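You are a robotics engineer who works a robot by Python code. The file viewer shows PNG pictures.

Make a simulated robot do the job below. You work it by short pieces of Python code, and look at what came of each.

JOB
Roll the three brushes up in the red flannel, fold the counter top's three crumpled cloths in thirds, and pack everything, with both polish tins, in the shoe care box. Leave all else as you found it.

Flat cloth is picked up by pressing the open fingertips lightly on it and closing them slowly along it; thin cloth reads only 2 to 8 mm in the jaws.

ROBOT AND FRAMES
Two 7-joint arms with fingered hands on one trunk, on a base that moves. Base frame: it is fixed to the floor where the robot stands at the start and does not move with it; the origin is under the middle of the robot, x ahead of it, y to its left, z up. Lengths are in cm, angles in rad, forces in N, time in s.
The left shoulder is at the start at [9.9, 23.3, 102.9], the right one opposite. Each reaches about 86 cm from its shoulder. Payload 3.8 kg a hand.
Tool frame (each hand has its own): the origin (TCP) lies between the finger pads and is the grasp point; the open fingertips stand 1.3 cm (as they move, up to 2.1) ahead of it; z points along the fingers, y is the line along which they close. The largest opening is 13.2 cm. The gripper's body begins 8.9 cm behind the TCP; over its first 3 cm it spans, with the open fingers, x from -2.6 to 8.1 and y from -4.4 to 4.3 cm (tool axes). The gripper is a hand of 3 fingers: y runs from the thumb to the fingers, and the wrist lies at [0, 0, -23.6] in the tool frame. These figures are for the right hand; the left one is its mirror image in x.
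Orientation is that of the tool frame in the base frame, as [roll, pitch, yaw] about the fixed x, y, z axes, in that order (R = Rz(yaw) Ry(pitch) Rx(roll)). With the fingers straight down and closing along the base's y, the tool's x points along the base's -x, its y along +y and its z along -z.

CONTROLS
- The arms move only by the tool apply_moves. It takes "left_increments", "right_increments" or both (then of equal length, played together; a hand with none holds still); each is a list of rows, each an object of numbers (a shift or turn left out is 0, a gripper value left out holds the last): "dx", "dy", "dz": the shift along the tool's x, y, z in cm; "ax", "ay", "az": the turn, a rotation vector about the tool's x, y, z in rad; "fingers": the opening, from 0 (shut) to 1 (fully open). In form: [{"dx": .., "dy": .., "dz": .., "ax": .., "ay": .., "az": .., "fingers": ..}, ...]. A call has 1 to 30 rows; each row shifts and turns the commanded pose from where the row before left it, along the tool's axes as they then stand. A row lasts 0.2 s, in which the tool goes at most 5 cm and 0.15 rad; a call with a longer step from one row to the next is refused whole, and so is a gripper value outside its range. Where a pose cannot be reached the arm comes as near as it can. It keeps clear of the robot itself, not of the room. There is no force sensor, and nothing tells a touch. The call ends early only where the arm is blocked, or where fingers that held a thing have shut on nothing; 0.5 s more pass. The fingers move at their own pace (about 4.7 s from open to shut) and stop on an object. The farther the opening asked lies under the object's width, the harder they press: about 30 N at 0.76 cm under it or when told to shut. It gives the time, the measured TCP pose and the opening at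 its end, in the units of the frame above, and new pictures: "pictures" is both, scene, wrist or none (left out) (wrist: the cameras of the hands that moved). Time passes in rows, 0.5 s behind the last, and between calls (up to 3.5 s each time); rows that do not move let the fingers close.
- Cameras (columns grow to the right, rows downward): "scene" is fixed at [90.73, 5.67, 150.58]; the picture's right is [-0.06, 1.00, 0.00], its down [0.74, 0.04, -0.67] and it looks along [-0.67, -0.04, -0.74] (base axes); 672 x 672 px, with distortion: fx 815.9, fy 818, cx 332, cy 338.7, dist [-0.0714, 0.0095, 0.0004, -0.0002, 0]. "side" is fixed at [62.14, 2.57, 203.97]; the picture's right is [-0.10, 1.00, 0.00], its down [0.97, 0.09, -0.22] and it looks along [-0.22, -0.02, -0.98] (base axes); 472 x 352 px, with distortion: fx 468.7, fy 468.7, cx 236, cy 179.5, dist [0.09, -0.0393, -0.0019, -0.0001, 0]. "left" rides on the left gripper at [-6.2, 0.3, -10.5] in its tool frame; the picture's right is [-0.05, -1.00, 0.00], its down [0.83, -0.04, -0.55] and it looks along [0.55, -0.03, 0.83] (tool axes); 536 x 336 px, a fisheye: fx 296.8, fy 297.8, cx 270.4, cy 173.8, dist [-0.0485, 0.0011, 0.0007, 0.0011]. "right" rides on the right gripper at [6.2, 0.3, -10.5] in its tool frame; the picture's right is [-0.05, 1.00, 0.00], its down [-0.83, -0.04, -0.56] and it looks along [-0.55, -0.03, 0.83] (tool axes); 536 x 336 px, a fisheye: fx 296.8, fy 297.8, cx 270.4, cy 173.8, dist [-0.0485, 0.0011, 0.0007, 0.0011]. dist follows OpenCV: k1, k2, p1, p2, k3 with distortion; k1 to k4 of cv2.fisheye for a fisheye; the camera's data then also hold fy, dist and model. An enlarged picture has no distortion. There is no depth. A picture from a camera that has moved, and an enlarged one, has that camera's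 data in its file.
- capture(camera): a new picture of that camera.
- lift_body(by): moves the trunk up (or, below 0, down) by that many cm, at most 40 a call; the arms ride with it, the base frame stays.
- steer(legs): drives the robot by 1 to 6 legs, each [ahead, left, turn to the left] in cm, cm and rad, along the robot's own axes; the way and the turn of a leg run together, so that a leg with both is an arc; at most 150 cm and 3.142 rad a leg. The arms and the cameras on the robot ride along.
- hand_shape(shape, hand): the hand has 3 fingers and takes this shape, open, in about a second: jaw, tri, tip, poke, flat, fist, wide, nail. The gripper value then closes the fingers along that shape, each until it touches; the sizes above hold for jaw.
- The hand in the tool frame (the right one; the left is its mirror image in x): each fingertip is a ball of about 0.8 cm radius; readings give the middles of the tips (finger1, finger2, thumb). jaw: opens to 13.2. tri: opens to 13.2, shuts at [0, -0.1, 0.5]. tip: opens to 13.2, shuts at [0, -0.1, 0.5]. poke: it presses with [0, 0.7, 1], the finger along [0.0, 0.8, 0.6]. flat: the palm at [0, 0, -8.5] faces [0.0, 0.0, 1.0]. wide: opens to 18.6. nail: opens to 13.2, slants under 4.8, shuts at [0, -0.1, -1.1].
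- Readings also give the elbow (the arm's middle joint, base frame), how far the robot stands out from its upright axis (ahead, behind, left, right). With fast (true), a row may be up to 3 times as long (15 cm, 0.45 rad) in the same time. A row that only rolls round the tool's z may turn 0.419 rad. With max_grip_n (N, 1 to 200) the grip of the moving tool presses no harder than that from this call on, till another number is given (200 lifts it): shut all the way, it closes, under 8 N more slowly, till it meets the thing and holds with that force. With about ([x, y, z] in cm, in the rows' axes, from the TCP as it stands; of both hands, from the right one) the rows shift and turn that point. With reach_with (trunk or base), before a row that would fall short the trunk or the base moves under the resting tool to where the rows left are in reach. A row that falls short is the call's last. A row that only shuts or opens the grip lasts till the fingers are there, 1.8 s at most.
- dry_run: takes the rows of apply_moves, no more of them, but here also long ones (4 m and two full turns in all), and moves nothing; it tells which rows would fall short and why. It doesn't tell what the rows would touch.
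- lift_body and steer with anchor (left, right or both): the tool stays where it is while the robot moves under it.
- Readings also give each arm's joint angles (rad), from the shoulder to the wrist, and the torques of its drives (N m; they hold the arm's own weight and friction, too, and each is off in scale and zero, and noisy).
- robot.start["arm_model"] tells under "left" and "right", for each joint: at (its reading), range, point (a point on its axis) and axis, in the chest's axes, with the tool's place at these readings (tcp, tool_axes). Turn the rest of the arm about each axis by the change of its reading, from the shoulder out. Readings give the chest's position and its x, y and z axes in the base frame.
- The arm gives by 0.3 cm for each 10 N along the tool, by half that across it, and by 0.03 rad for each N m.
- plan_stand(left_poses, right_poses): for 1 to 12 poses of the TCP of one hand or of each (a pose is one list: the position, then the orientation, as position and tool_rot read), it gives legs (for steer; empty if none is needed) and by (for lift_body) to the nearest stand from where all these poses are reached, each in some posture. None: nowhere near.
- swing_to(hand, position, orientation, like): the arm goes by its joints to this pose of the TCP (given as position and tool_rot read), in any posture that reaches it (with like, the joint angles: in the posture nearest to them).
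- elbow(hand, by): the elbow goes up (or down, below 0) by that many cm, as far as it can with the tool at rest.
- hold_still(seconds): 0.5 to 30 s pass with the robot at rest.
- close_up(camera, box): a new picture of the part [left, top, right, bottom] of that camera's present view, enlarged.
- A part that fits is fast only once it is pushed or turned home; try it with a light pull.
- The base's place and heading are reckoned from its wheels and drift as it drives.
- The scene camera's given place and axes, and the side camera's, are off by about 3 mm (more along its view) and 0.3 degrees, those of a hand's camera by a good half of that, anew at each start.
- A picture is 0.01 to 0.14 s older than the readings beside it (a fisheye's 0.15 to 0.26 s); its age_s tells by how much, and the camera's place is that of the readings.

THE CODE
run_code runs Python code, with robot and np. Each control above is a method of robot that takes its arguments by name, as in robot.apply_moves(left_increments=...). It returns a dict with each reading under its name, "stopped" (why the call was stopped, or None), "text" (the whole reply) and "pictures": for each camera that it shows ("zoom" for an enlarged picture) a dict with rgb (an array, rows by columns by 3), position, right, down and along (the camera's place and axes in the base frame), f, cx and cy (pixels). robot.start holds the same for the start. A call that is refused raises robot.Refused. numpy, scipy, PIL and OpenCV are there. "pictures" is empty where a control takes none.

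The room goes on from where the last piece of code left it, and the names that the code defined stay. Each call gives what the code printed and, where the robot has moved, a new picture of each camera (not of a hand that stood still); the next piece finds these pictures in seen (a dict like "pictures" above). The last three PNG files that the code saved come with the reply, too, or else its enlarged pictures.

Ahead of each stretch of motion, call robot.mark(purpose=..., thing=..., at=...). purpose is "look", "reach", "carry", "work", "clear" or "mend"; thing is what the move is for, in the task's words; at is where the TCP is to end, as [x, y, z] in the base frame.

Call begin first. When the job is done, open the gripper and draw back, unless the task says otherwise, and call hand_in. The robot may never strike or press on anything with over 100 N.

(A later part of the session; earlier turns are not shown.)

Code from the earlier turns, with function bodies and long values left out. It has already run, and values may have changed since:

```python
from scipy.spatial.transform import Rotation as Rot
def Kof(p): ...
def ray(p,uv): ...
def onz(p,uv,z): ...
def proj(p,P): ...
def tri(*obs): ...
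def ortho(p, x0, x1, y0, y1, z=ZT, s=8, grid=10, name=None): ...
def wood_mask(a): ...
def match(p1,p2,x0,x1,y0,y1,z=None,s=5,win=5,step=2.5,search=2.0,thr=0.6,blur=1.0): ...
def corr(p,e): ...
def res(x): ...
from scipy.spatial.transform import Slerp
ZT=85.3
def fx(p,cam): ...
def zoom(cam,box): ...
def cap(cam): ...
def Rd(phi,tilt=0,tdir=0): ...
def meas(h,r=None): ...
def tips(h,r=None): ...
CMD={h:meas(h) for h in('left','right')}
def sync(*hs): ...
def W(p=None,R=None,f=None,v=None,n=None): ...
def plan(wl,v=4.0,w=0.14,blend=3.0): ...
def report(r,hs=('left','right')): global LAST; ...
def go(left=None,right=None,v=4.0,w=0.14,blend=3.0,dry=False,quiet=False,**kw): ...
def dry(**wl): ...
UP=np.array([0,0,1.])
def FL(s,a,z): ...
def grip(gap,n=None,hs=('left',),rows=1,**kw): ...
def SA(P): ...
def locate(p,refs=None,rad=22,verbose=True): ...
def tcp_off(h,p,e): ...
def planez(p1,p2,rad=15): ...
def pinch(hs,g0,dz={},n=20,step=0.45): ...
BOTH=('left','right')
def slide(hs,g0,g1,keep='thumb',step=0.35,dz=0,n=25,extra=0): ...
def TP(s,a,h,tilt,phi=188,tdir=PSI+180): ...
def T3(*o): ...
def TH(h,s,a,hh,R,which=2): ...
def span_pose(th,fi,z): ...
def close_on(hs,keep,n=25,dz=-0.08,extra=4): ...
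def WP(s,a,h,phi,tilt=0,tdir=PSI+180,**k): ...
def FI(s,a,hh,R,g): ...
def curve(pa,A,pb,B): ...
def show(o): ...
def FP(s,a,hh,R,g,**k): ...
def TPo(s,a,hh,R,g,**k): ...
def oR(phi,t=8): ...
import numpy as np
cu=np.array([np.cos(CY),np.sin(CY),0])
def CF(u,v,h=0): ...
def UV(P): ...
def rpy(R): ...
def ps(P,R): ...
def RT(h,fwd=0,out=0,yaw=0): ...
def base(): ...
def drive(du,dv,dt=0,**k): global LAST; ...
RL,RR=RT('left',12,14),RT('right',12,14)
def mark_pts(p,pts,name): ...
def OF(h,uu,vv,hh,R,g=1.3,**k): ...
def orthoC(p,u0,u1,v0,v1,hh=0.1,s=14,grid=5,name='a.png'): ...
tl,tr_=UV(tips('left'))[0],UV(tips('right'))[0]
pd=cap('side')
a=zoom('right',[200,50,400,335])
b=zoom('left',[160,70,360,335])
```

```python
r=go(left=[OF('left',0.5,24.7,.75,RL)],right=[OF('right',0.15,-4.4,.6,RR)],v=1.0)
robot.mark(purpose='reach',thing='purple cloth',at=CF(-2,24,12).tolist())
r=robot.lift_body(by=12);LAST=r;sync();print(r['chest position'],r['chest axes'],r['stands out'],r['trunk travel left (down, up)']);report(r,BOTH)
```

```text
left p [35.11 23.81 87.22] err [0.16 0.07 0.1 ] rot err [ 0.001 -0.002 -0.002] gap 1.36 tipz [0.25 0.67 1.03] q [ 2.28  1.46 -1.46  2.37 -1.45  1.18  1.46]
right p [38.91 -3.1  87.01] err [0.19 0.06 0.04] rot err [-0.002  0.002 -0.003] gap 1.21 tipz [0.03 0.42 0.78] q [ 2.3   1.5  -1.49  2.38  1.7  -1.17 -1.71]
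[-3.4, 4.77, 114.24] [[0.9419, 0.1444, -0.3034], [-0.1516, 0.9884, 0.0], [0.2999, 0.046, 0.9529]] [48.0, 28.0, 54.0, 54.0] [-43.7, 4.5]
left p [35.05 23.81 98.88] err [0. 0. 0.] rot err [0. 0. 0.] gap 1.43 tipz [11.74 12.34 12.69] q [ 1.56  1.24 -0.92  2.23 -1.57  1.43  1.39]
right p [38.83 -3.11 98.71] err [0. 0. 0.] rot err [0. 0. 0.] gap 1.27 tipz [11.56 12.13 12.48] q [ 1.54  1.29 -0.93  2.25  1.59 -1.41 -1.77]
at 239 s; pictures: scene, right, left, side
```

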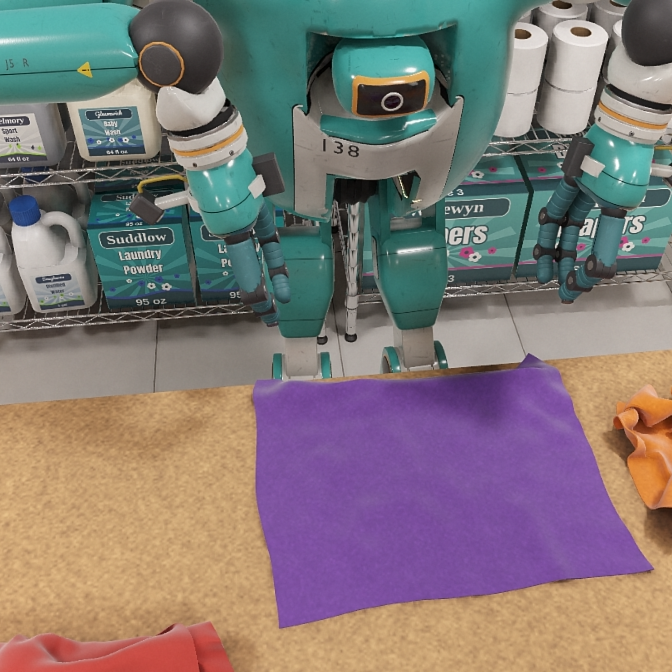

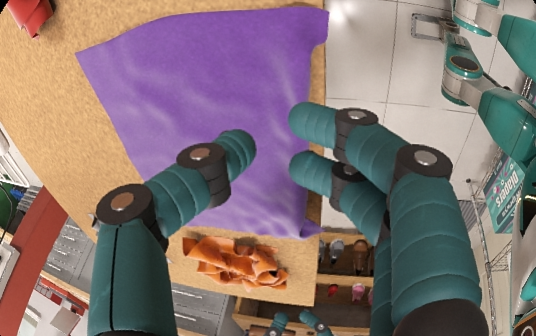

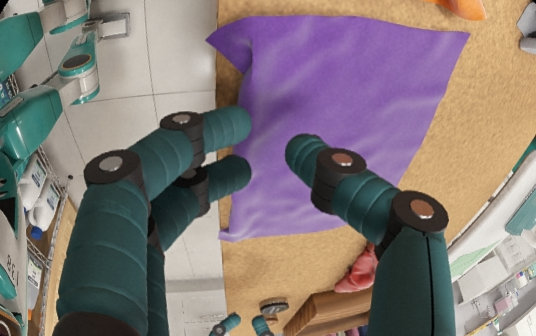

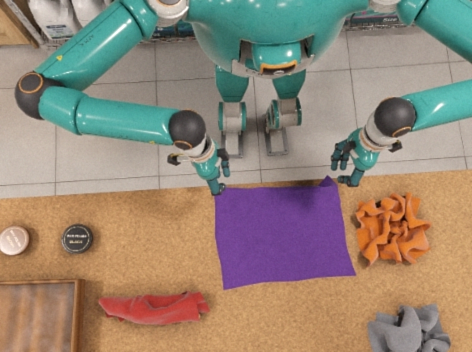

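```python
ps_=cap('scene');orthoC(ps_,-6,30,-10,32,s=20,name='a.png')
def TB(h,uu,vv,hh,R,g,**k):   # thumb's middle at
    return W(CF(uu,vv,hh)-R@np.array([0,-g/2-.88,.42]),R,**k)
def FM(h,uu,vv,hh,R,g,**k):   # middle between the two fingertips at
    return W(CF(uu,vv,hh)-R@np.array([0,g/2+.85,.5]),R,**k)
def PC(uu,vv,hh,R,**k):       # pinch point at
    return W(CF(uu,vv,hh)-R@np.array([0,0,.45]),R,**k)
for t,yw in((45,0),(55,0),(65,0),(55,15)):
    a_={h:[TB(h,4,vv,1,RT(h,t,0,yw),6),TB(h,1,vv,1,RT(h,t,0,yw),6),PC(-1.3,vv,.4,RT(h,t,0,yw)),PC(-4,vv,20,RT(h,t-15,0,yw)),PC(-3,vv,29,RT(h,t-15,0,yw)),PC(15,vv,5,RT(h,5,0,yw))] for h,vv in(('left',24),('right',-3.5))}
    print(t,yw);d=robot.dry_run(**{h+'_increments':(lambda ws,h=h:[dict(zip(('dx','dy','dz','ax','ay','az'),map(float,np.r_[A['R'].T@(B['p']-A['p']),Rot.from_matrix(A['R'].T@B['R']).as_rotvec()]))) for A,B in zip([W(*CMD[h])]+ws[:-1],ws)])(a_[h]) for h in a_});print([l for l in d['text'].split('\n') if 'fingertips' not in l])
```

```text
45 0
['left hand would fall short: row 2, 3, 4, 5, 6 (row 2: joint 4, 5 at its end (1 is at the shoulder); short by 2.1 cm and 0.0 rad; another posture of the arm reaches the last pose; with reach_with the robot looks for a place from which the rows are in reach)', 'right hand would fall short: row 2, 3, 4, 5, 6 (row 2: joint 4 at its end (1 is at the shoulder); short by 1.8 cm and 0.0 rad; another posture of the arm reaches the last pose; with reach_with the robot looks for a place from which the rows are in reach)']
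55 0
['left hand would fall short: row 1, 2, 3, 4, 5, 6 (row 1: joint 4, 5, 6 at its end (1 is at the shoulder); short by 5.8 cm and 0.297 rad; another posture of the arm reaches the last pose; with reach_with the robot looks for a place from which the rows are in reach)', 'right hand would fall short: row 1, 3, 4, 5, 6 (row 1: joint 4, 6 at its end (1 is at the shoulder); short by 6.8 cm and 0.349 rad; another posture of the arm reaches the last pose; with reach_with the robot looks for a place from which the rows are in reach)']
65 0
['left hand would fall short: row 1, 2, 3, 4, 5, 6 (row 1: joint 4 at its end (1 is at the shoulder); short by 8.8 cm and 0.524 rad; another posture of the arm reaches the last pose; with reach_with the robot looks for a place from which the rows are in reach)', 'right hand would fall short: row 1, 2, 3, 4, 5, 6 (row 1: joint 4 at its end (1 is at the shoulder); short by 9.8 cm and 0.593 rad; another posture of the arm reaches the last pose; with reach_with the robot looks for a place from which the rows are in reach)']
55 15
['left hand would fall short: row 1, 2, 3, 4, 5, 6 (row 1: joint 4, 5 at its end (1 is at the shoulder); short by 6.0 cm and 0.314 rad; another posture of the arm reaches the last pose; with reach_with the robot looks for a place from which the rows are in reach)', 'right hand would fall short: row 1, 2, 3, 4, 5, 6 (row 1: joint 4 at its end (1 is at the shoulder); short by 7.3 cm and 0.384 rad; another posture of the arm reaches the last pose; with reach_with the robot looks for a place from which the rows are in reach)']
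at 239 s; pictures: scene, side, a.png
```

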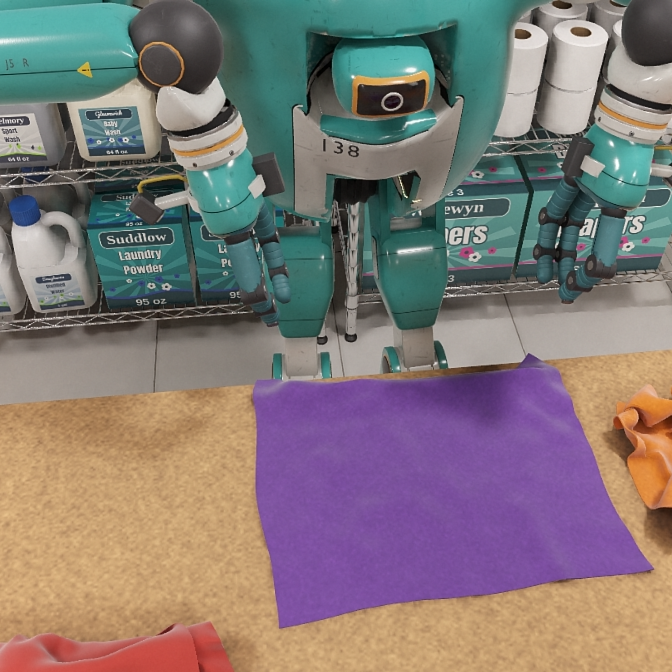

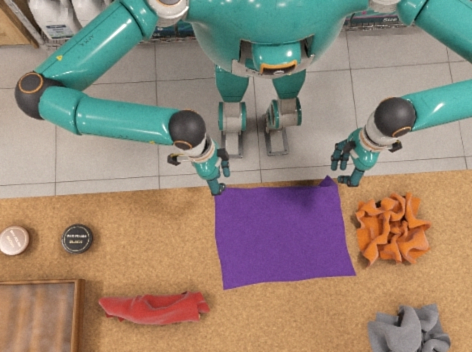

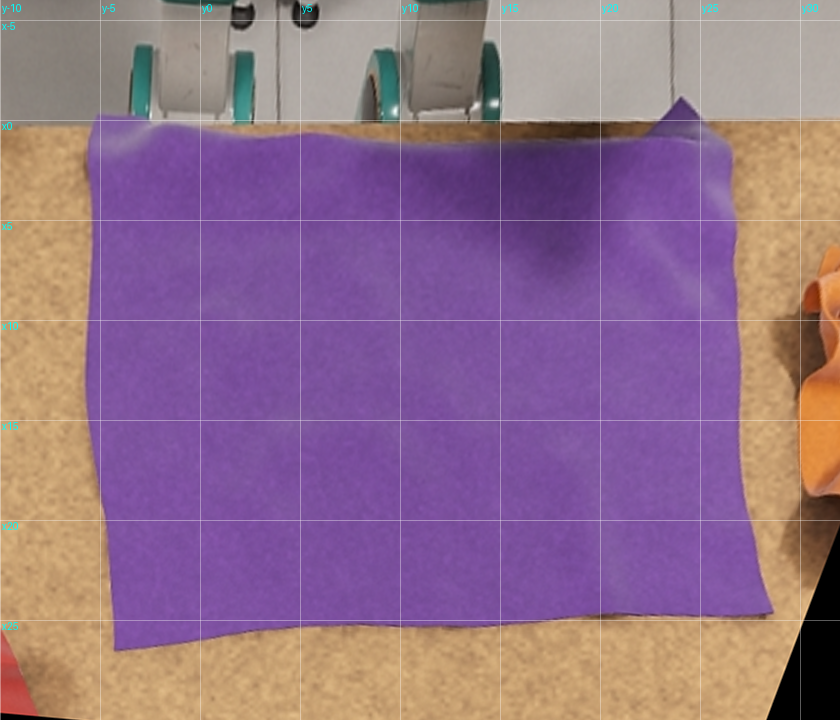

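```python
def dryq(du=0,dz=0,**wl):
    a={}
    for h,ws in wl.items():
        p,R=CMD[h];rr=[]
        for q in ws:
            p2=q['p']+du*cu+dz*UP;R2=q['R']
            rr.append(dict(zip(('dx','dy','dz','ax','ay','az'),map(float,np.r_[R.T@(p2-p),Rot.from_matrix(R.T@R2).as_rotvec()]))));p,R=p2,R2
        a[h+'_increments']=rr
    t=robot.dry_run(**a)['text'];ok='every row is in reach' in t
    print('ok' if ok else [l[:170] for l in t.split('\n') if 'fingertips' not in l]);return ok
for du,dz in((6,0),(8,-4.5)):
  for t,yw in((45,0),(55,0),(55,-15)):
    a_={h:[TB(h,4,vv,1,RT(h,t,0,yw),6),TB(h,1,vv,1,RT(h,t,0,yw),6),PC(-1.3,vv,.4,RT(h,t,0,yw)),PC(-8,vv,15,RT(h,t-15,0,yw)),PC(-3,vv,19,RT(h,t-25,0,yw)),PC(14,vv,5,RT(h,15,0,yw))] for h,vv in(('left',24),('right',-3.5))}
    print(du,dz,t,yw,end=' ');dryq(du,dz,**a_)
```

```text
6 0 45 0 ['left hand would fall short: row 4 (row 4: joint 4, 6 at its end (1 is at the shoulder); short by 10.2 cm and 0.175 rad; another posture of the arm reaches the last pose; ', 'right hand would fall short: row 4, 5 (row 4: joint 4, 6 at its end (1 is at the shoulder); short by 11.2 cm and 0.192 rad; another posture of the arm reaches the last po']
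6 0 55 0 ['left hand would fall short: row 4, 5 (row 4: joint 3, 4, 7 at its end (1 is at the shoulder); short by 12.7 cm and 0.192 rad; another posture of the arm reaches the last ', 'right hand would fall short: row 4, 5, 6 (row 4: joint 4 at its end (1 is at the shoulder); short by 13.9 cm and 0.227 rad; another posture of the arm reaches the last po']
6 0 55 -15 ['left hand would fall short: row 4 (row 4: joint 4, 7 at its end (1 is at the shoulder); short by 7.1 cm and 0.122 rad; another posture of the arm reaches the last pose; w', 'right hand would fall short: row 4, 5 (row 4: joint 3, 4 at its end (1 is at the shoulder); short by 8.2 cm and 0.14 rad; another posture of the arm reaches the last pose']
8 -4.5 45 0 ok
8 -4.5 55 0 ['left hand would fall short: row 4 (row 4: joint 3, 4 at its end (1 is at the shoulder); short by 7.1 cm and 0.122 rad; another posture of the arm reaches the last pose; w', 'right hand would fall short: row 4, 5, 6 (row 4: joint 4 at its end (1 is at the shoulder); short by 8.7 cm and 0.157 rad; another posture of the arm reaches the last pos']
8 -4.5 55 -15 ['right hand would fall short: row 4 (row 4: joint 3, 4 at its end (1 is at the shoulder); short by 2.4 cm and 0.035 rad; another posture of the arm reaches the last pose; ']
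at 239 s; pictures: scene, side
```

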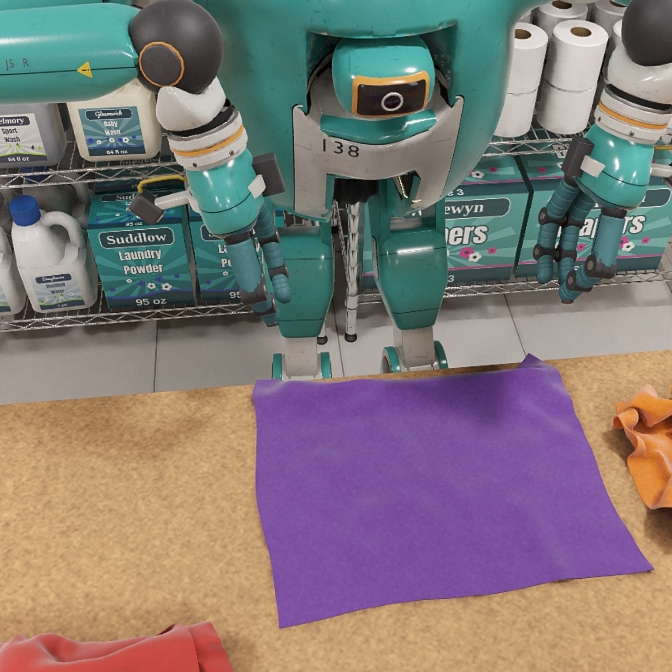

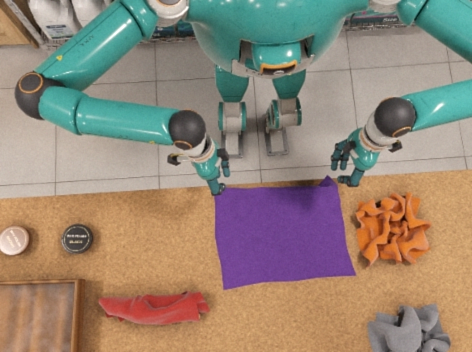

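```python
for du,dz in((6,0),(7.5,-4)):
  for t in(48,):
    a_={h:[TB(h,4,vv,1,RT(h,t),6),TB(h,1,vv,1,RT(h,t),6),PC(-1.3,vv,.4,RT(h,t)),PC(-2.5,vv,8,RT(h,30)),PC(-4.5,vv,19,RT(h,12)),PC(-4,vv,15,RT(h,10)),PC(14,vv,5,RT(h,10)),PC(5,vv,8,RT(h,30)),PC(-1.5,vv,2,RT(h,45)),PC(-5,vv,2,RT(h,40))] for h,vv in(('left',24),('right',-3.5))}
    print(du,dz,t,end=' ');dryq(du,dz,**a_)
```

```text
6 0 48 ['right hand would fall short: row 10 (row 10: joint 4 at its end (1 is at the shoulder); short by 0.9 cm and 0.017 rad; another posture of the arm reaches the last pose; w']
7.5 -4 48 ok
at 239 s; pictures: scene, side
```

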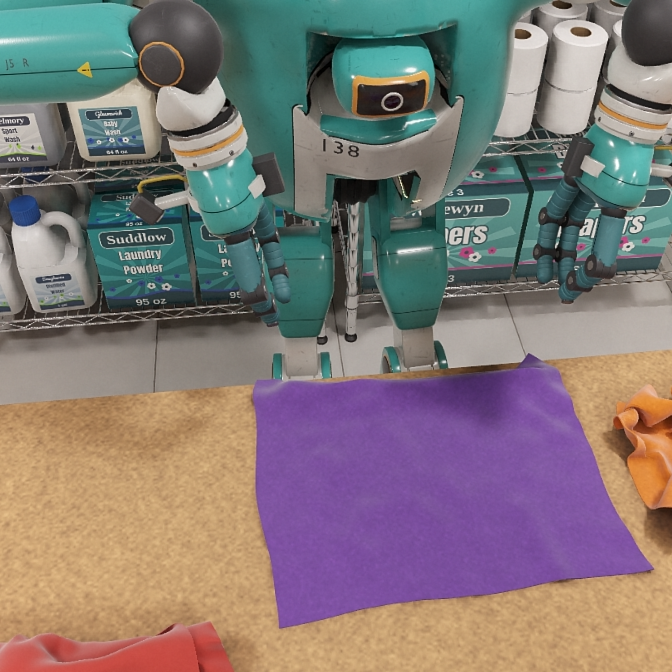

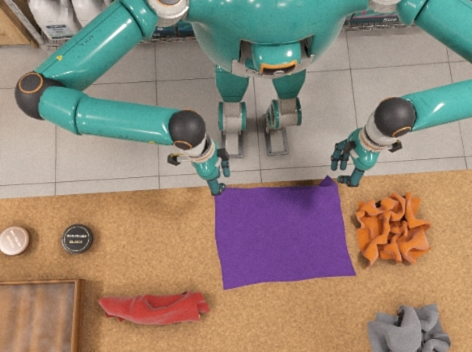

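```python
r=drive(-6.2,0,0.004)
r=robot.lift_body(by=4);LAST=r;sync();print(r['chest position'],r['chest axes'],r['stands out'],base())
TL,TR=RT('left',48),RT('right',48)
L=[TB('left',3.5,24.3,10,TL,8,f=8,n=9)];Rr=[TB('right',3.5,-4.2,10,TR,8,f=8)]
if dryq(left=L,right=Rr): go(left=L,right=Rr)
```

```text
base [-4.673e+01  1.034e+01  1.000e-03] None [47.0, 28.0, 54.0, 54.0]
[-12.38, 3.38, 118.05] [[0.9779, 0.1529, -0.1424], [-0.1544, 0.988, 0.0], [0.1407, 0.022, 0.9898]] [48.0, 28.0, 53.0, 53.0] [-4.674e+01  1.034e+01  1.000e-03]
ok
left p [32.83 24.1  92.11] err [-0.11  0.09  0.16] rot err [-0.003 -0.002 -0.004] gap 7.78 tipz [2.15 2.15 9.37] q [ 1.1   0.93 -1.21  2.32 -2.79  1.57  1.57]
right p [37.2  -4.16 92.16] err [-0.06  0.    0.21] rot err [ 0.001 -0.006 -0.001] gap 7.9 tipz [2.19 2.13 9.5 ] q [ 1.06  0.97 -1.18  2.33  0.34 -1.56 -1.58]
at 244 s; pictures: scene, right, left, side
```

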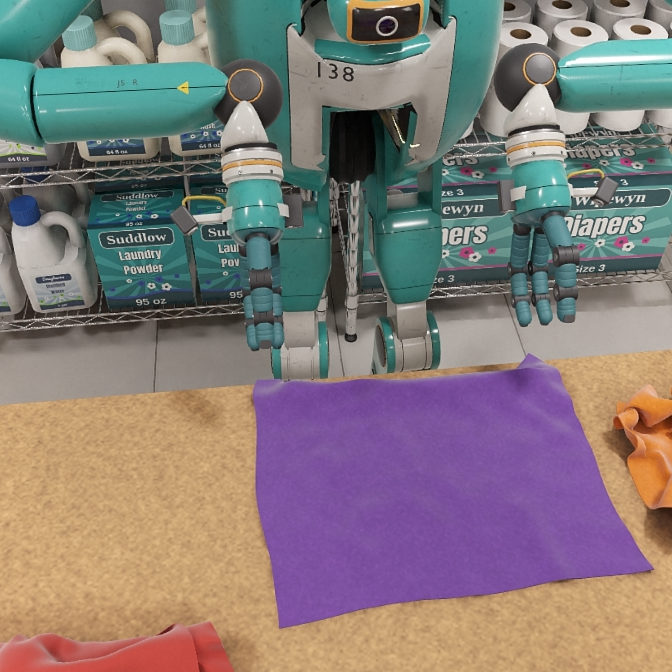

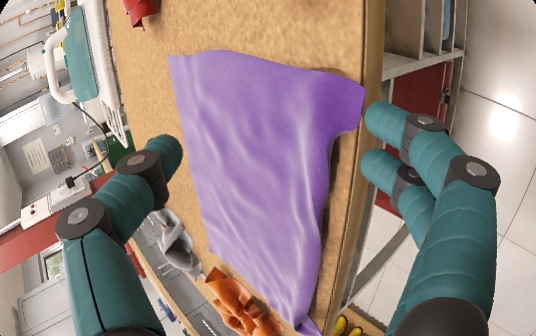

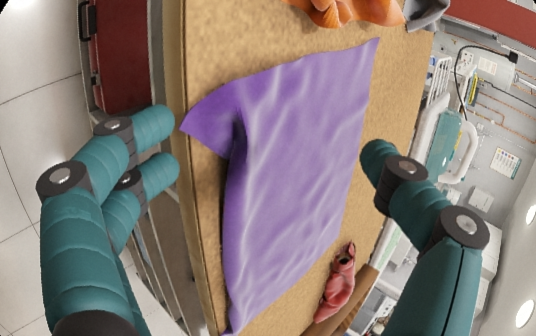

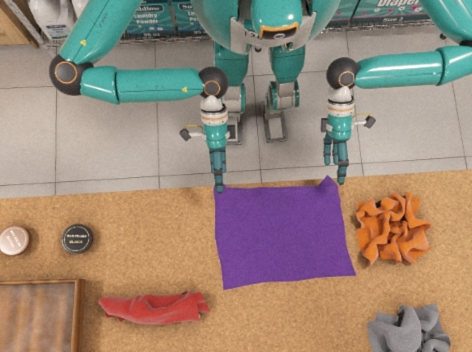

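```python
pr=seen['right'];pl=seen['left']
a=zoom('right',[280,30,420,170]);b=zoom('left',[140,60,280,200])
print('R tip',UV(onz(pr,(365,87),ZT+.1)),'edge',UV(onz(pr,(365,20),ZT)),UV(onz(pr,(355,160),ZT)),'side',UV(onz(pr,(320,71),ZT+.3)))
print('L tip',UV(onz(pl,(179,128),ZT+.1)),'edge',UV(onz(pl,(184,40),ZT)),UV(onz(pl,(192,190),ZT)),'side',UV(onz(pl,(230,83),ZT+.3)))
```

```text
R tip [-0.38 -5.76  0.1 ] edge [-0.18 -9.45  0.  ] [-0.09 -1.    0.  ] side [ 2.63 -6.1   0.3 ]
L tip [-0.35 23.48  0.1 ] edge [ 0.34 28.42  0.  ] [ 0.15 18.78  0.  ] side [ 3.36 25.37  0.3 ]
at 244 s; pictures: 504_zoom.png, 505_zoom.png
```

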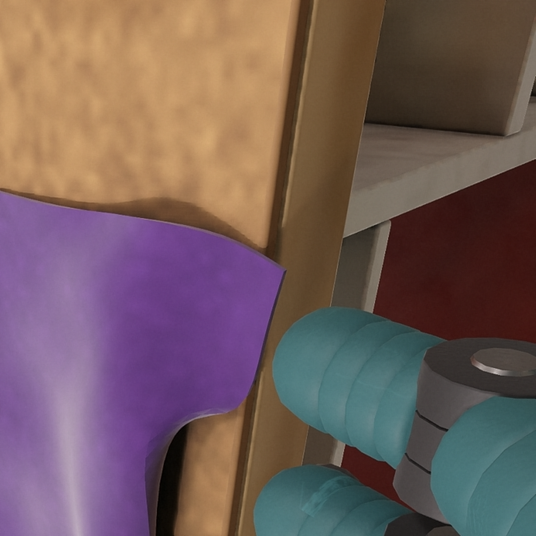

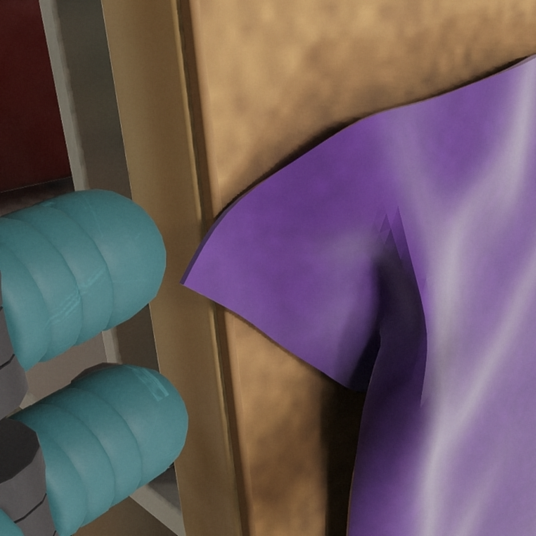

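```python
robot.mark(purpose='reach',thing='purple cloth',at=CF(-2,24.5,-2.5).tolist())
L=[TB('left',3.6,24.3,2.2,TL,8),TB('left',3.6,24.3,.65,TL,8,v=.6)];Rr=[TB('right',3.4,-4.7,2.2,TR,8),TB('right',3.4,-4.7,.55,TR,8)]
r=go(left=L,right=Rr,v=2.5,blend=0);print(UV(tips('left'))[2],UV(tips('right'))[2],r['left_fingertips'],r['right_fingertips'])
```

```text
left p [32.94 24.15 82.82] err [-0.1   0.13  0.22] rot err [-0.002 -0.005 -0.   ] gap 7.84 tipz [-7.15 -7.15  0.17] q [ 1.76  0.67 -2.26  2.13 -2.87  1.26  2.46]
right p [37.17 -4.77 82.72] err [-0.07 -0.1   0.22] rot err [ 0.003 -0.008 -0.003] gap 7.94 tipz [-7.26 -7.31  0.08] q [ 0.92  0.91 -1.31  2.17  0.09 -1.4  -1.53]
[ 3.63 24.4   0.97] [ 3.32 -4.82  0.88] [[-1.14, 4.72, 0.52], [1.14, 4.76, 0.48], [0.05, -5.03, 0.46]] [[1.17, 4.66, 0.59], [-1.29, 4.82, 0.49], [0.02, -4.96, 0.39]]
at 246 s; pictures: scene, right, left, side
```

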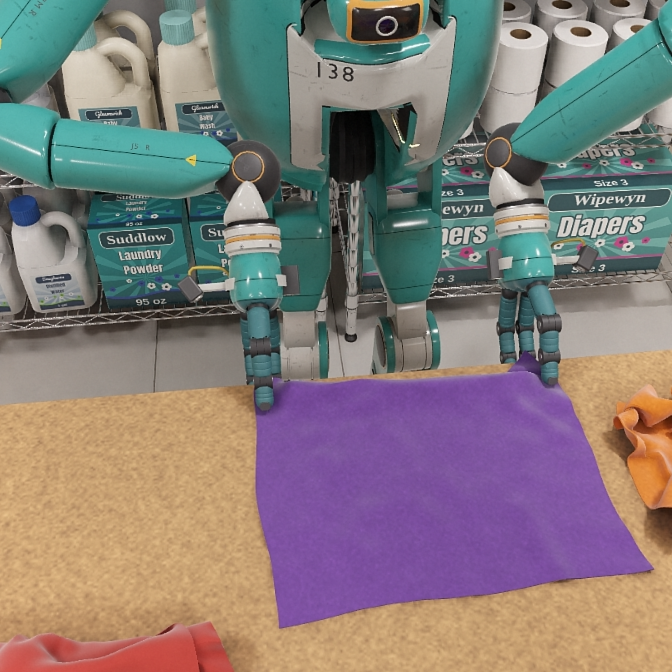

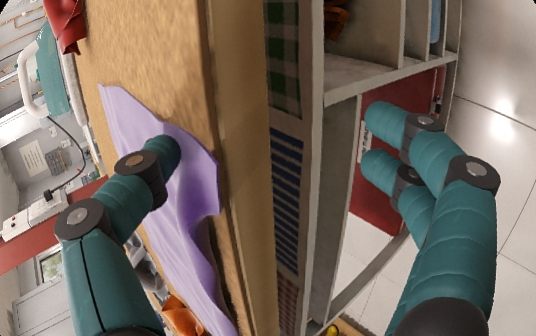

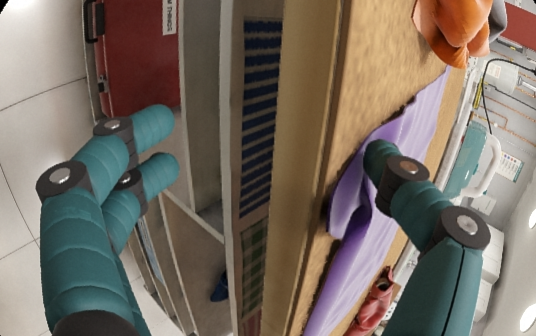

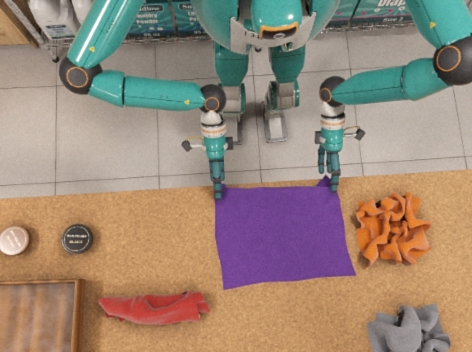

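```python
L=[TB('left',0.95,24.9,.65,TL,8)];Rr=[TB('right',0.6,-4.8,.55,TR,8)]
r=go(left=L,right=Rr,v=.7,blend=0);print(UV(tips('left'))[2],UV(tips('right'))[2])
a=zoom('right',[120,60,380,300]);b=zoom('left',[180,60,440,300])
```

```text
left p [30.33 24.32 82.79] err [-0.    0.1   0.19] rot err [-0.001 -0.005 -0.002] gap 7.94 tipz [-7.18 -7.18  0.14] q [ 1.91  0.5  -2.47  2.2  -2.87  1.27  2.76]
right p [34.46 -5.28 82.74] err [-0.02 -0.08  0.24] rot err [ 0.003 -0.005 -0.002] gap 8.03 tipz [-7.24 -7.28  0.09] q [ 0.88  0.92 -1.33  2.25  0.05 -1.46 -1.51]
[ 1.08 24.95  0.94] [ 0.57 -4.91  0.89]
at 247 s; pictures: scene, right, left, side, 509_zoom.png, 510_zoom.png
```

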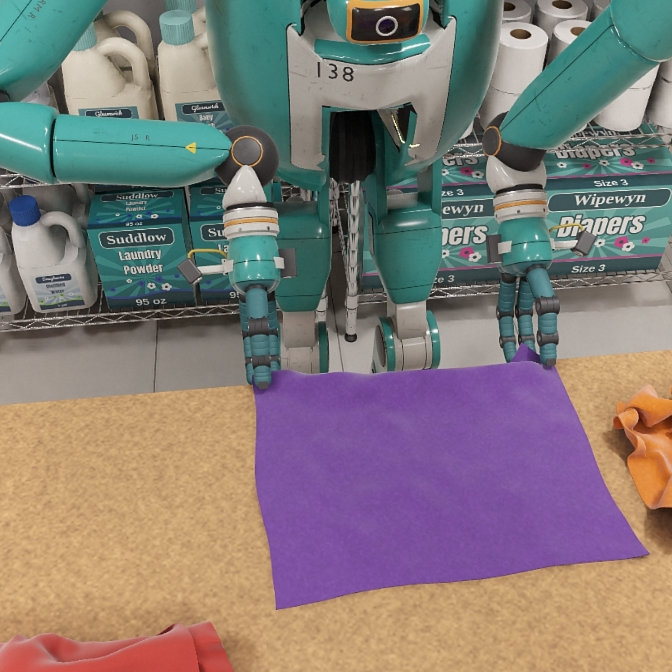

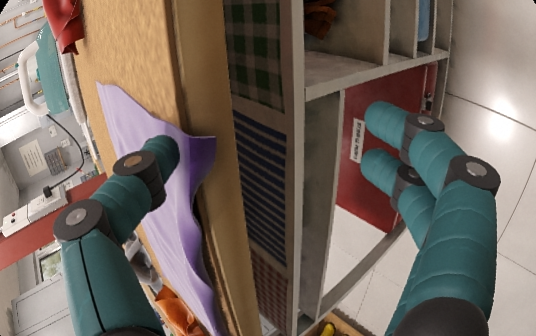

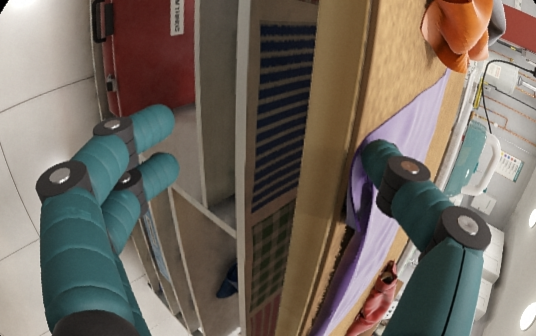

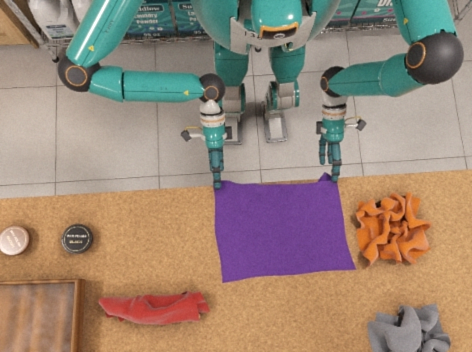

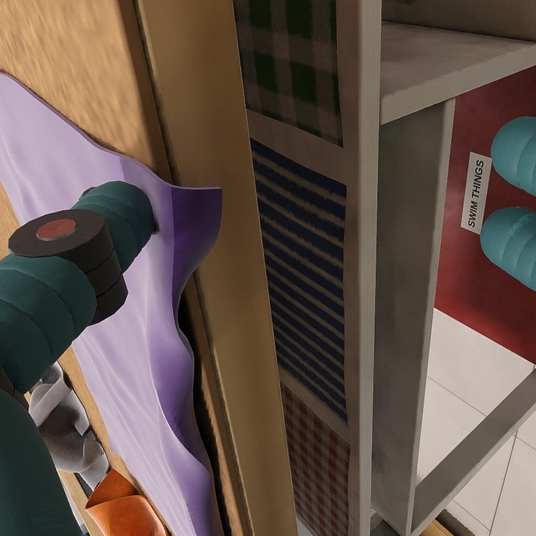

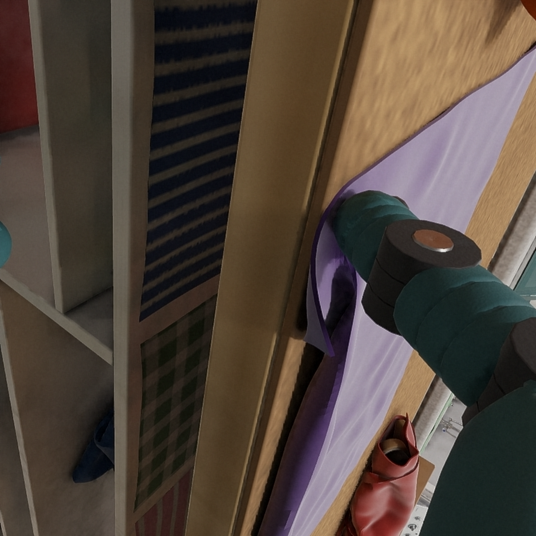

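```python
s1=zoom('scene',[490,310,580,400]);s2=zoom('side',[195,160,245,200]);s3=zoom('side',[305,155,355,195])
```

```text
at 247 s; pictures: 512_zoom.png, 513_zoom.png, 514_zoom.png
```

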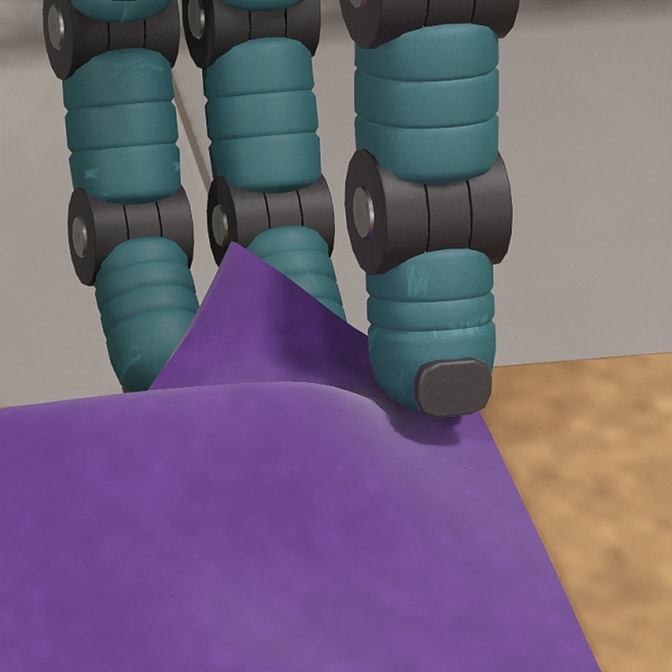

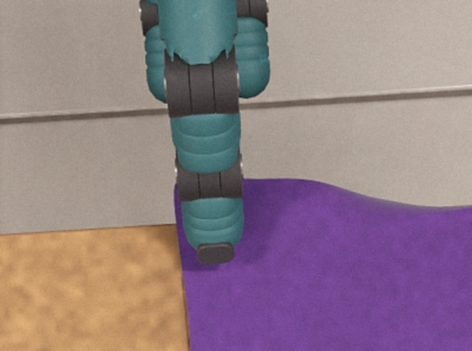

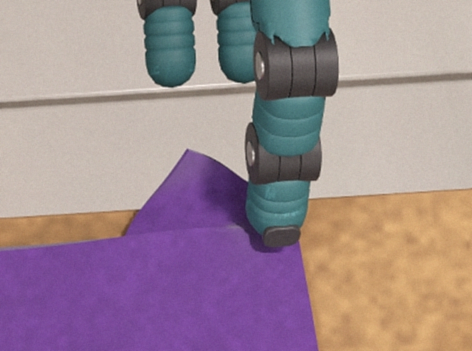

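```python
X,e=tri((s1,(234,242)),(s3,(188,149)));print('L tip fixed',UV(X),e)
X,e=tri((s1,(234,242)),(b,(333,355)));print('L tip',UV(X),e)
print('L thumb fixed',UV(tri((s1,(440,365)),(s3,(280,222)))[0]),UV(onz(s3,(279,220),ZT+.9)))
X,e=tri((s2,(176,182)),(a,(222,187)));print('R tip',UV(X),e,'thumb',UV(onz(s2,(215,238),ZT+.9)),'edge',UV(onz(s2,(100,228),ZT)),UV(onz(s3,(380,194),ZT)),UV(onz(s2,(315,180),ZT-.5)))
```

```text
L tip fixed [-1.27 23.13  1.72] [0.06, 0.06]
L tip [-1.45 23.    1.67] [0.16, 0.16]
L thumb fixed [ 0.95 25.65  1.29] [ 0.84 25.81  0.9 ]
R tip [-1.21 -5.54 -1.25] [0.13, 0.13] thumb [ 0.95 -4.3   0.9 ] edge [ 0.27 -7.69  0.  ] [ 0.04 29.08  0.  ] [-0.93 -1.28 -0.5 ]
at 247 s; pictures: none, as the robot has not moved
```

```python
def track(keys,**kw):
    """keys: {hand:[(thumb uvh, gap, R, rows), ...]}: the thumb goes straight to each key while the gap changes in step"""
    a={}
    for h,ks in keys.items():
        p,R=CMD[h];g=GAP[h];T=p+R@np.array([0,-g/2-.88,.42]);rows=[]
        for uvh,g2,R2,n in ks:
            T2=CF(*uvh);sl=Slerp([0,1],Rot.from_matrix(np.array([R,R2])));T0,g0=T,g
            for i in range(1,n+1):
                f=i/n;gi=g0+(g2-g0)*f;Ri=sl(f).as_matrix();T=T0+(T2-T0)*f;pi=T-Ri@np.array([0,-gi/2-.88,.42])
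                row=dict(zip(('dx','dy','dz','ax','ay','az'),map(float,np.r_[R.T@(pi-p),Rot.from_matrix(R.T@Ri).as_rotvec()])))
                if g2!=g0: row['fingers']=float(gi/13.2) if gi>1.2 else 0.
                rows.append(row);p,R=pi,Ri
            g=g2
        a[h+'_increments']=rows;CMD[h]=(p,R);GAP[h]=g
    r=robot.apply_moves(**a,**kw);report(r,list(keys))
    if r['stopped'] or 'short' in r['text']: print(r['stopped'],r['text'][:600]);sync()
    for h in keys: print(h,UV(tips(h)).tolist(),r[h+'_fingertips'])
    return r
GAP={'left':8,'right':8}
r=track({'left':[((1.0,24.9,1.7),8,TL,1),((2.3,23.2,2.6),3,TL,10)],'right':[((0.6,-4.8,1.6),8,TR,1),((2.0,-4.5,1.4),3,TR,10)]},max_grip_n=25)
a=zoom('right',[150,60,390,260]);b=zoom('left',[150,60,390,260]);s1=zoom('scene',[490,310,580,400])
```

```text
left p [33.51 23.11 86.55] err [-0.07  0.12  0.14] rot err [-0.002 -0.002 -0.   ] gap 2.73 tipz [-1.29 -1.27  1.71] q [ 1.83  0.7  -2.2   2.18 -2.77  1.25  2.41]
right p [37.46 -4.52 85.41] err [-0.02 -0.09  0.2 ] rot err [ 0.001 -0.004 -0.002] gap 2.85 tipz [-2.44 -2.42  0.61] q [ 0.96  0.93 -1.28  2.22  0.17 -1.44 -1.55]
left [[-0.69, 24.52, -0.49], [-0.59, 22.14, -0.47], [1.74, 23.27, 2.51]] [[-1.2, 1.98, 0.39], [1.18, 1.91, 0.45], [0.06, -1.87, 0.2]]
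right [[-0.89, -5.79, -1.64], [-1.05, -3.35, -1.62], [1.52, -4.53, 1.41]] [[1.21, 1.94, 0.45], [-1.23, 2.04, 0.32], [-0.06, -1.94, 0.22]]
at 250 s; pictures: scene, right, left, side, 516_zoom.png, 517_zoom.png, 518_zoom.png
```

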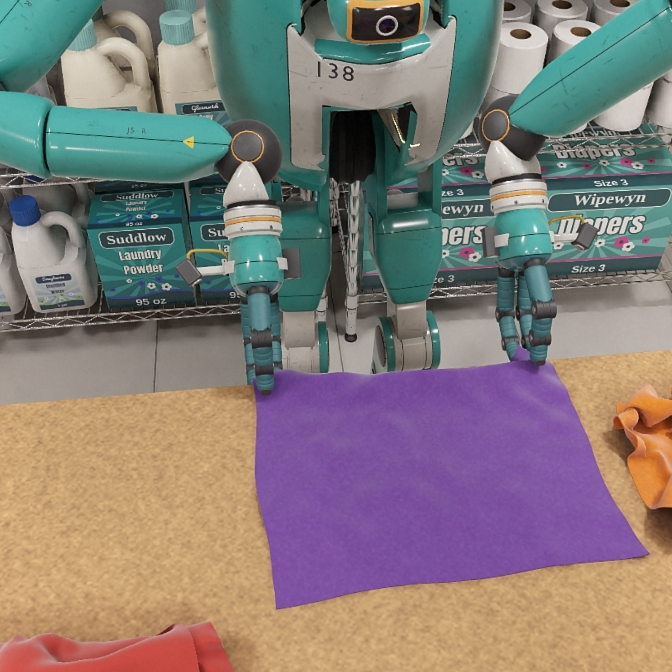

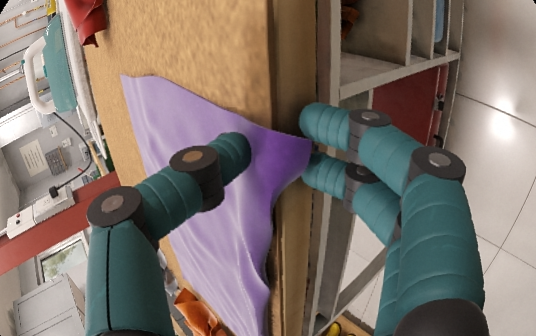

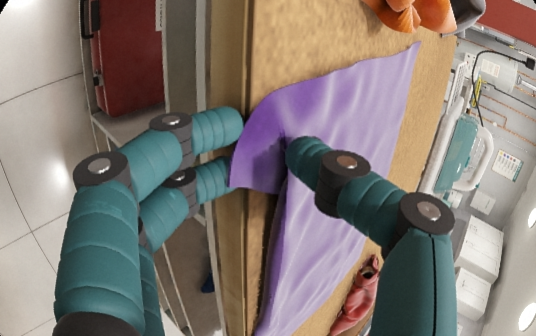

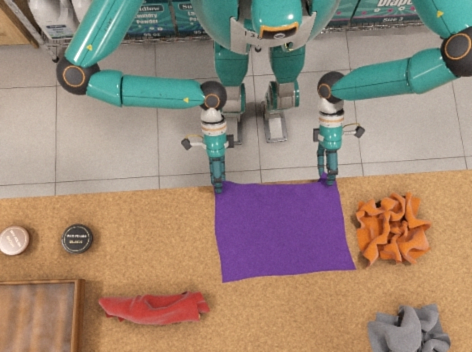

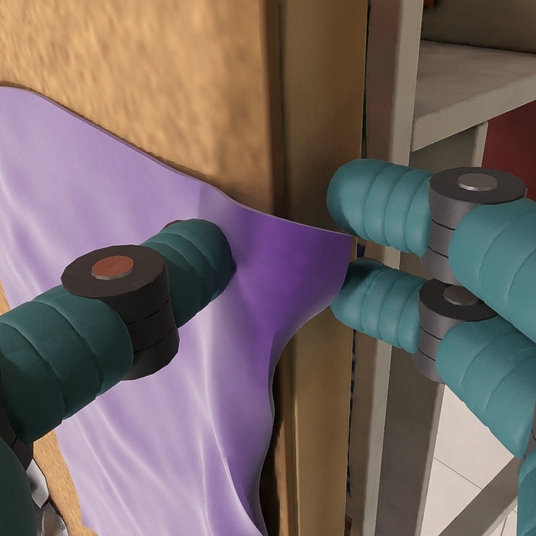

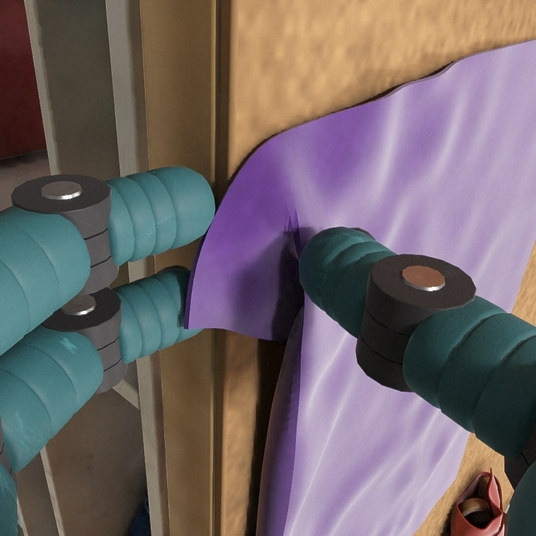

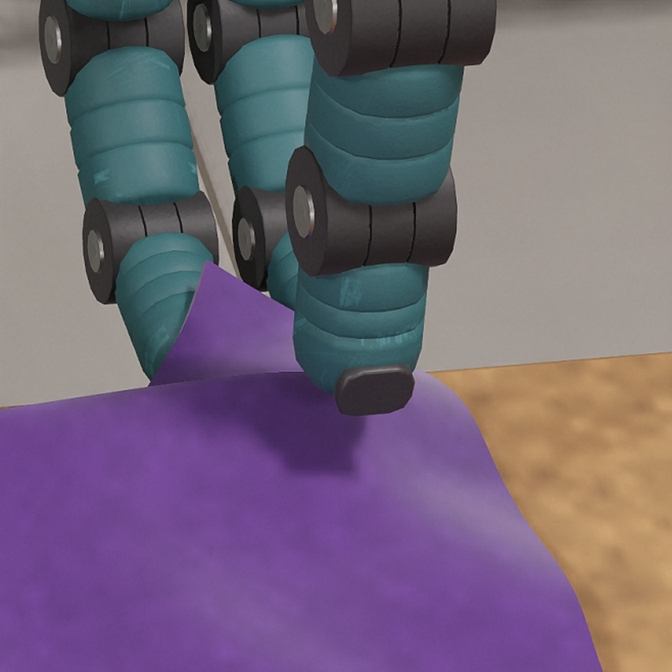

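```python
r=track({'left':[((1.6,23.2,2.1),2.0,TL,2),((0.3,23.2,1.1),0,TL,5),((0.3,23.2,1.1),0,TL,3)],'right':[((1.35,-4.6,.6),2.2,TR,2),((-0.2,-4.6,.7),0,TR,5),((-0.2,-4.6,.7),0,TR,3)]},max_grip_n=15)
a=zoom('right',[170,70,370,240]);b=zoom('left',[170,70,370,240])
```

```text
left p [32.52 22.98 86.12] err [-0.07  0.14  0.09] rot err [-0.002 -0.002 -0.   ] gap 0.0 tipz [-0.36 -0.53  0.02] q [ 1.82  0.7  -2.2   2.21 -2.79  1.29  2.42]
right p [36.29 -4.73 85.81] err [-0.02 -0.02  0.18] rot err [ 0.001 -0.006 -0.002] gap 0.0 tipz [-0.98 -1.08  0.03] q [ 0.95  0.94 -1.28  2.26  0.16 -1.47 -1.54]
left [[-0.31, 24.5, 0.44], [-0.38, 22.18, 0.27], [-0.07, 23.32, 0.82]] [[-1.15, 0.05, 0.51], [1.17, 0.23, 0.57], [0.03, -0.39, 0.43]]
right [[-0.94, -5.78, -0.18], [-0.99, -3.43, -0.28], [-0.17, -4.61, 0.83]] [[1.17, 0.39, 0.6], [-1.18, 0.51, 0.62], [-0.01, -0.87, 0.5]]
at 253 s; pictures: scene, right, left, side, 521_zoom.png, 522_zoom.png
```

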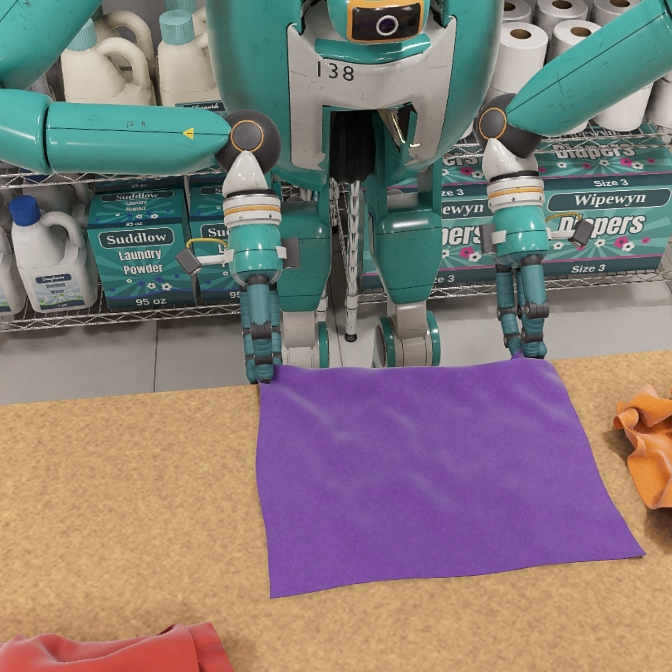

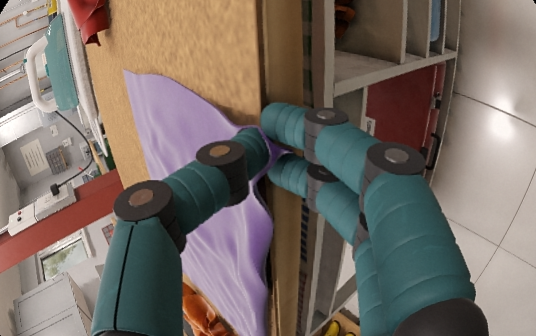

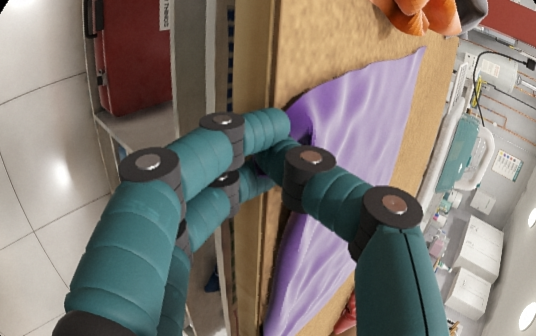

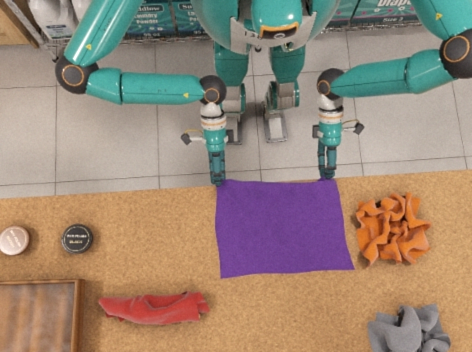

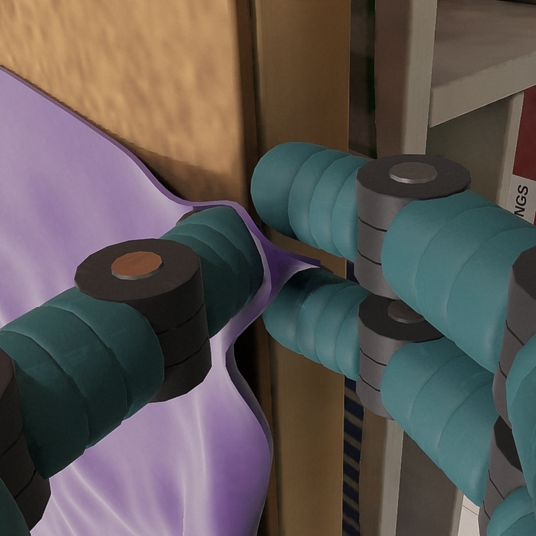

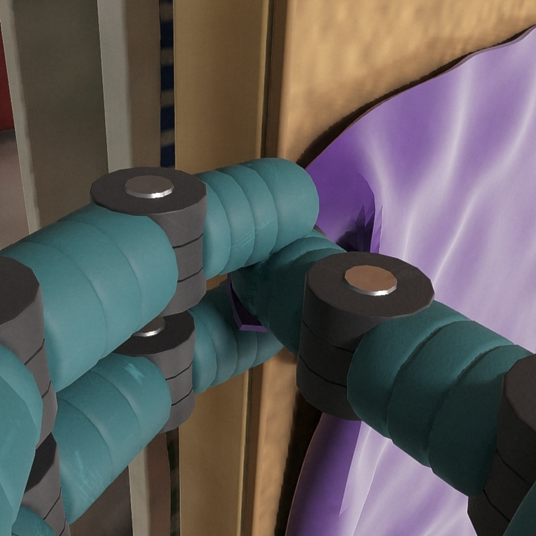

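```python
robot.mark(purpose='work',thing='purple cloth',at=CF(-2.5,23.5,6).tolist())
L=[W(CMD['left'][0]-.4*cu+1.0*UP,TL,v=.4),PC(-2,23.4,6,RT('left',35),v=1.2)];Rr=[W(CMD['right'][0]-.4*cu+1.0*UP,TR),PC(-2.3,-4.6,6,RT('right',35))]
if dryq(left=L,right=Rr):
    r=go(left=L,right=Rr,blend=.5);print(r['left_fingertips'],r['right_fingertips'])
    a=zoom('right',[150,50,390,290]);b=zoom('left',[150,50,390,290])
```

```text
ok
left p [30.82 22.91 91.76] err [-0.1   0.12  0.09] rot err [ 0.002  0.001 -0.   ] gap 0.0 tipz [5.36 5.06 5.49] q [ 2.05  0.84 -2.16  2.27 -2.37  1.02  2.18]
right p [34.84 -4.98 91.84] err [-0.03 -0.05  0.17] rot err [-0.004 -0.004 -0.007] gap 0.0 tipz [5.21 4.97 5.75] q [ 1.12  1.   -1.11  2.32  0.68 -1.58 -1.63]
[[-1.14, -0.04, 0.4], [1.17, 0.23, 0.57], [0.0, -0.29, 0.41]] [[1.23, 0.19, 0.52], [-1.16, 0.52, 0.57], [0.0, -0.69, 0.47]]
at 255 s; pictures: scene, right, left, side, 526_zoom.png, 527_zoom.png
```

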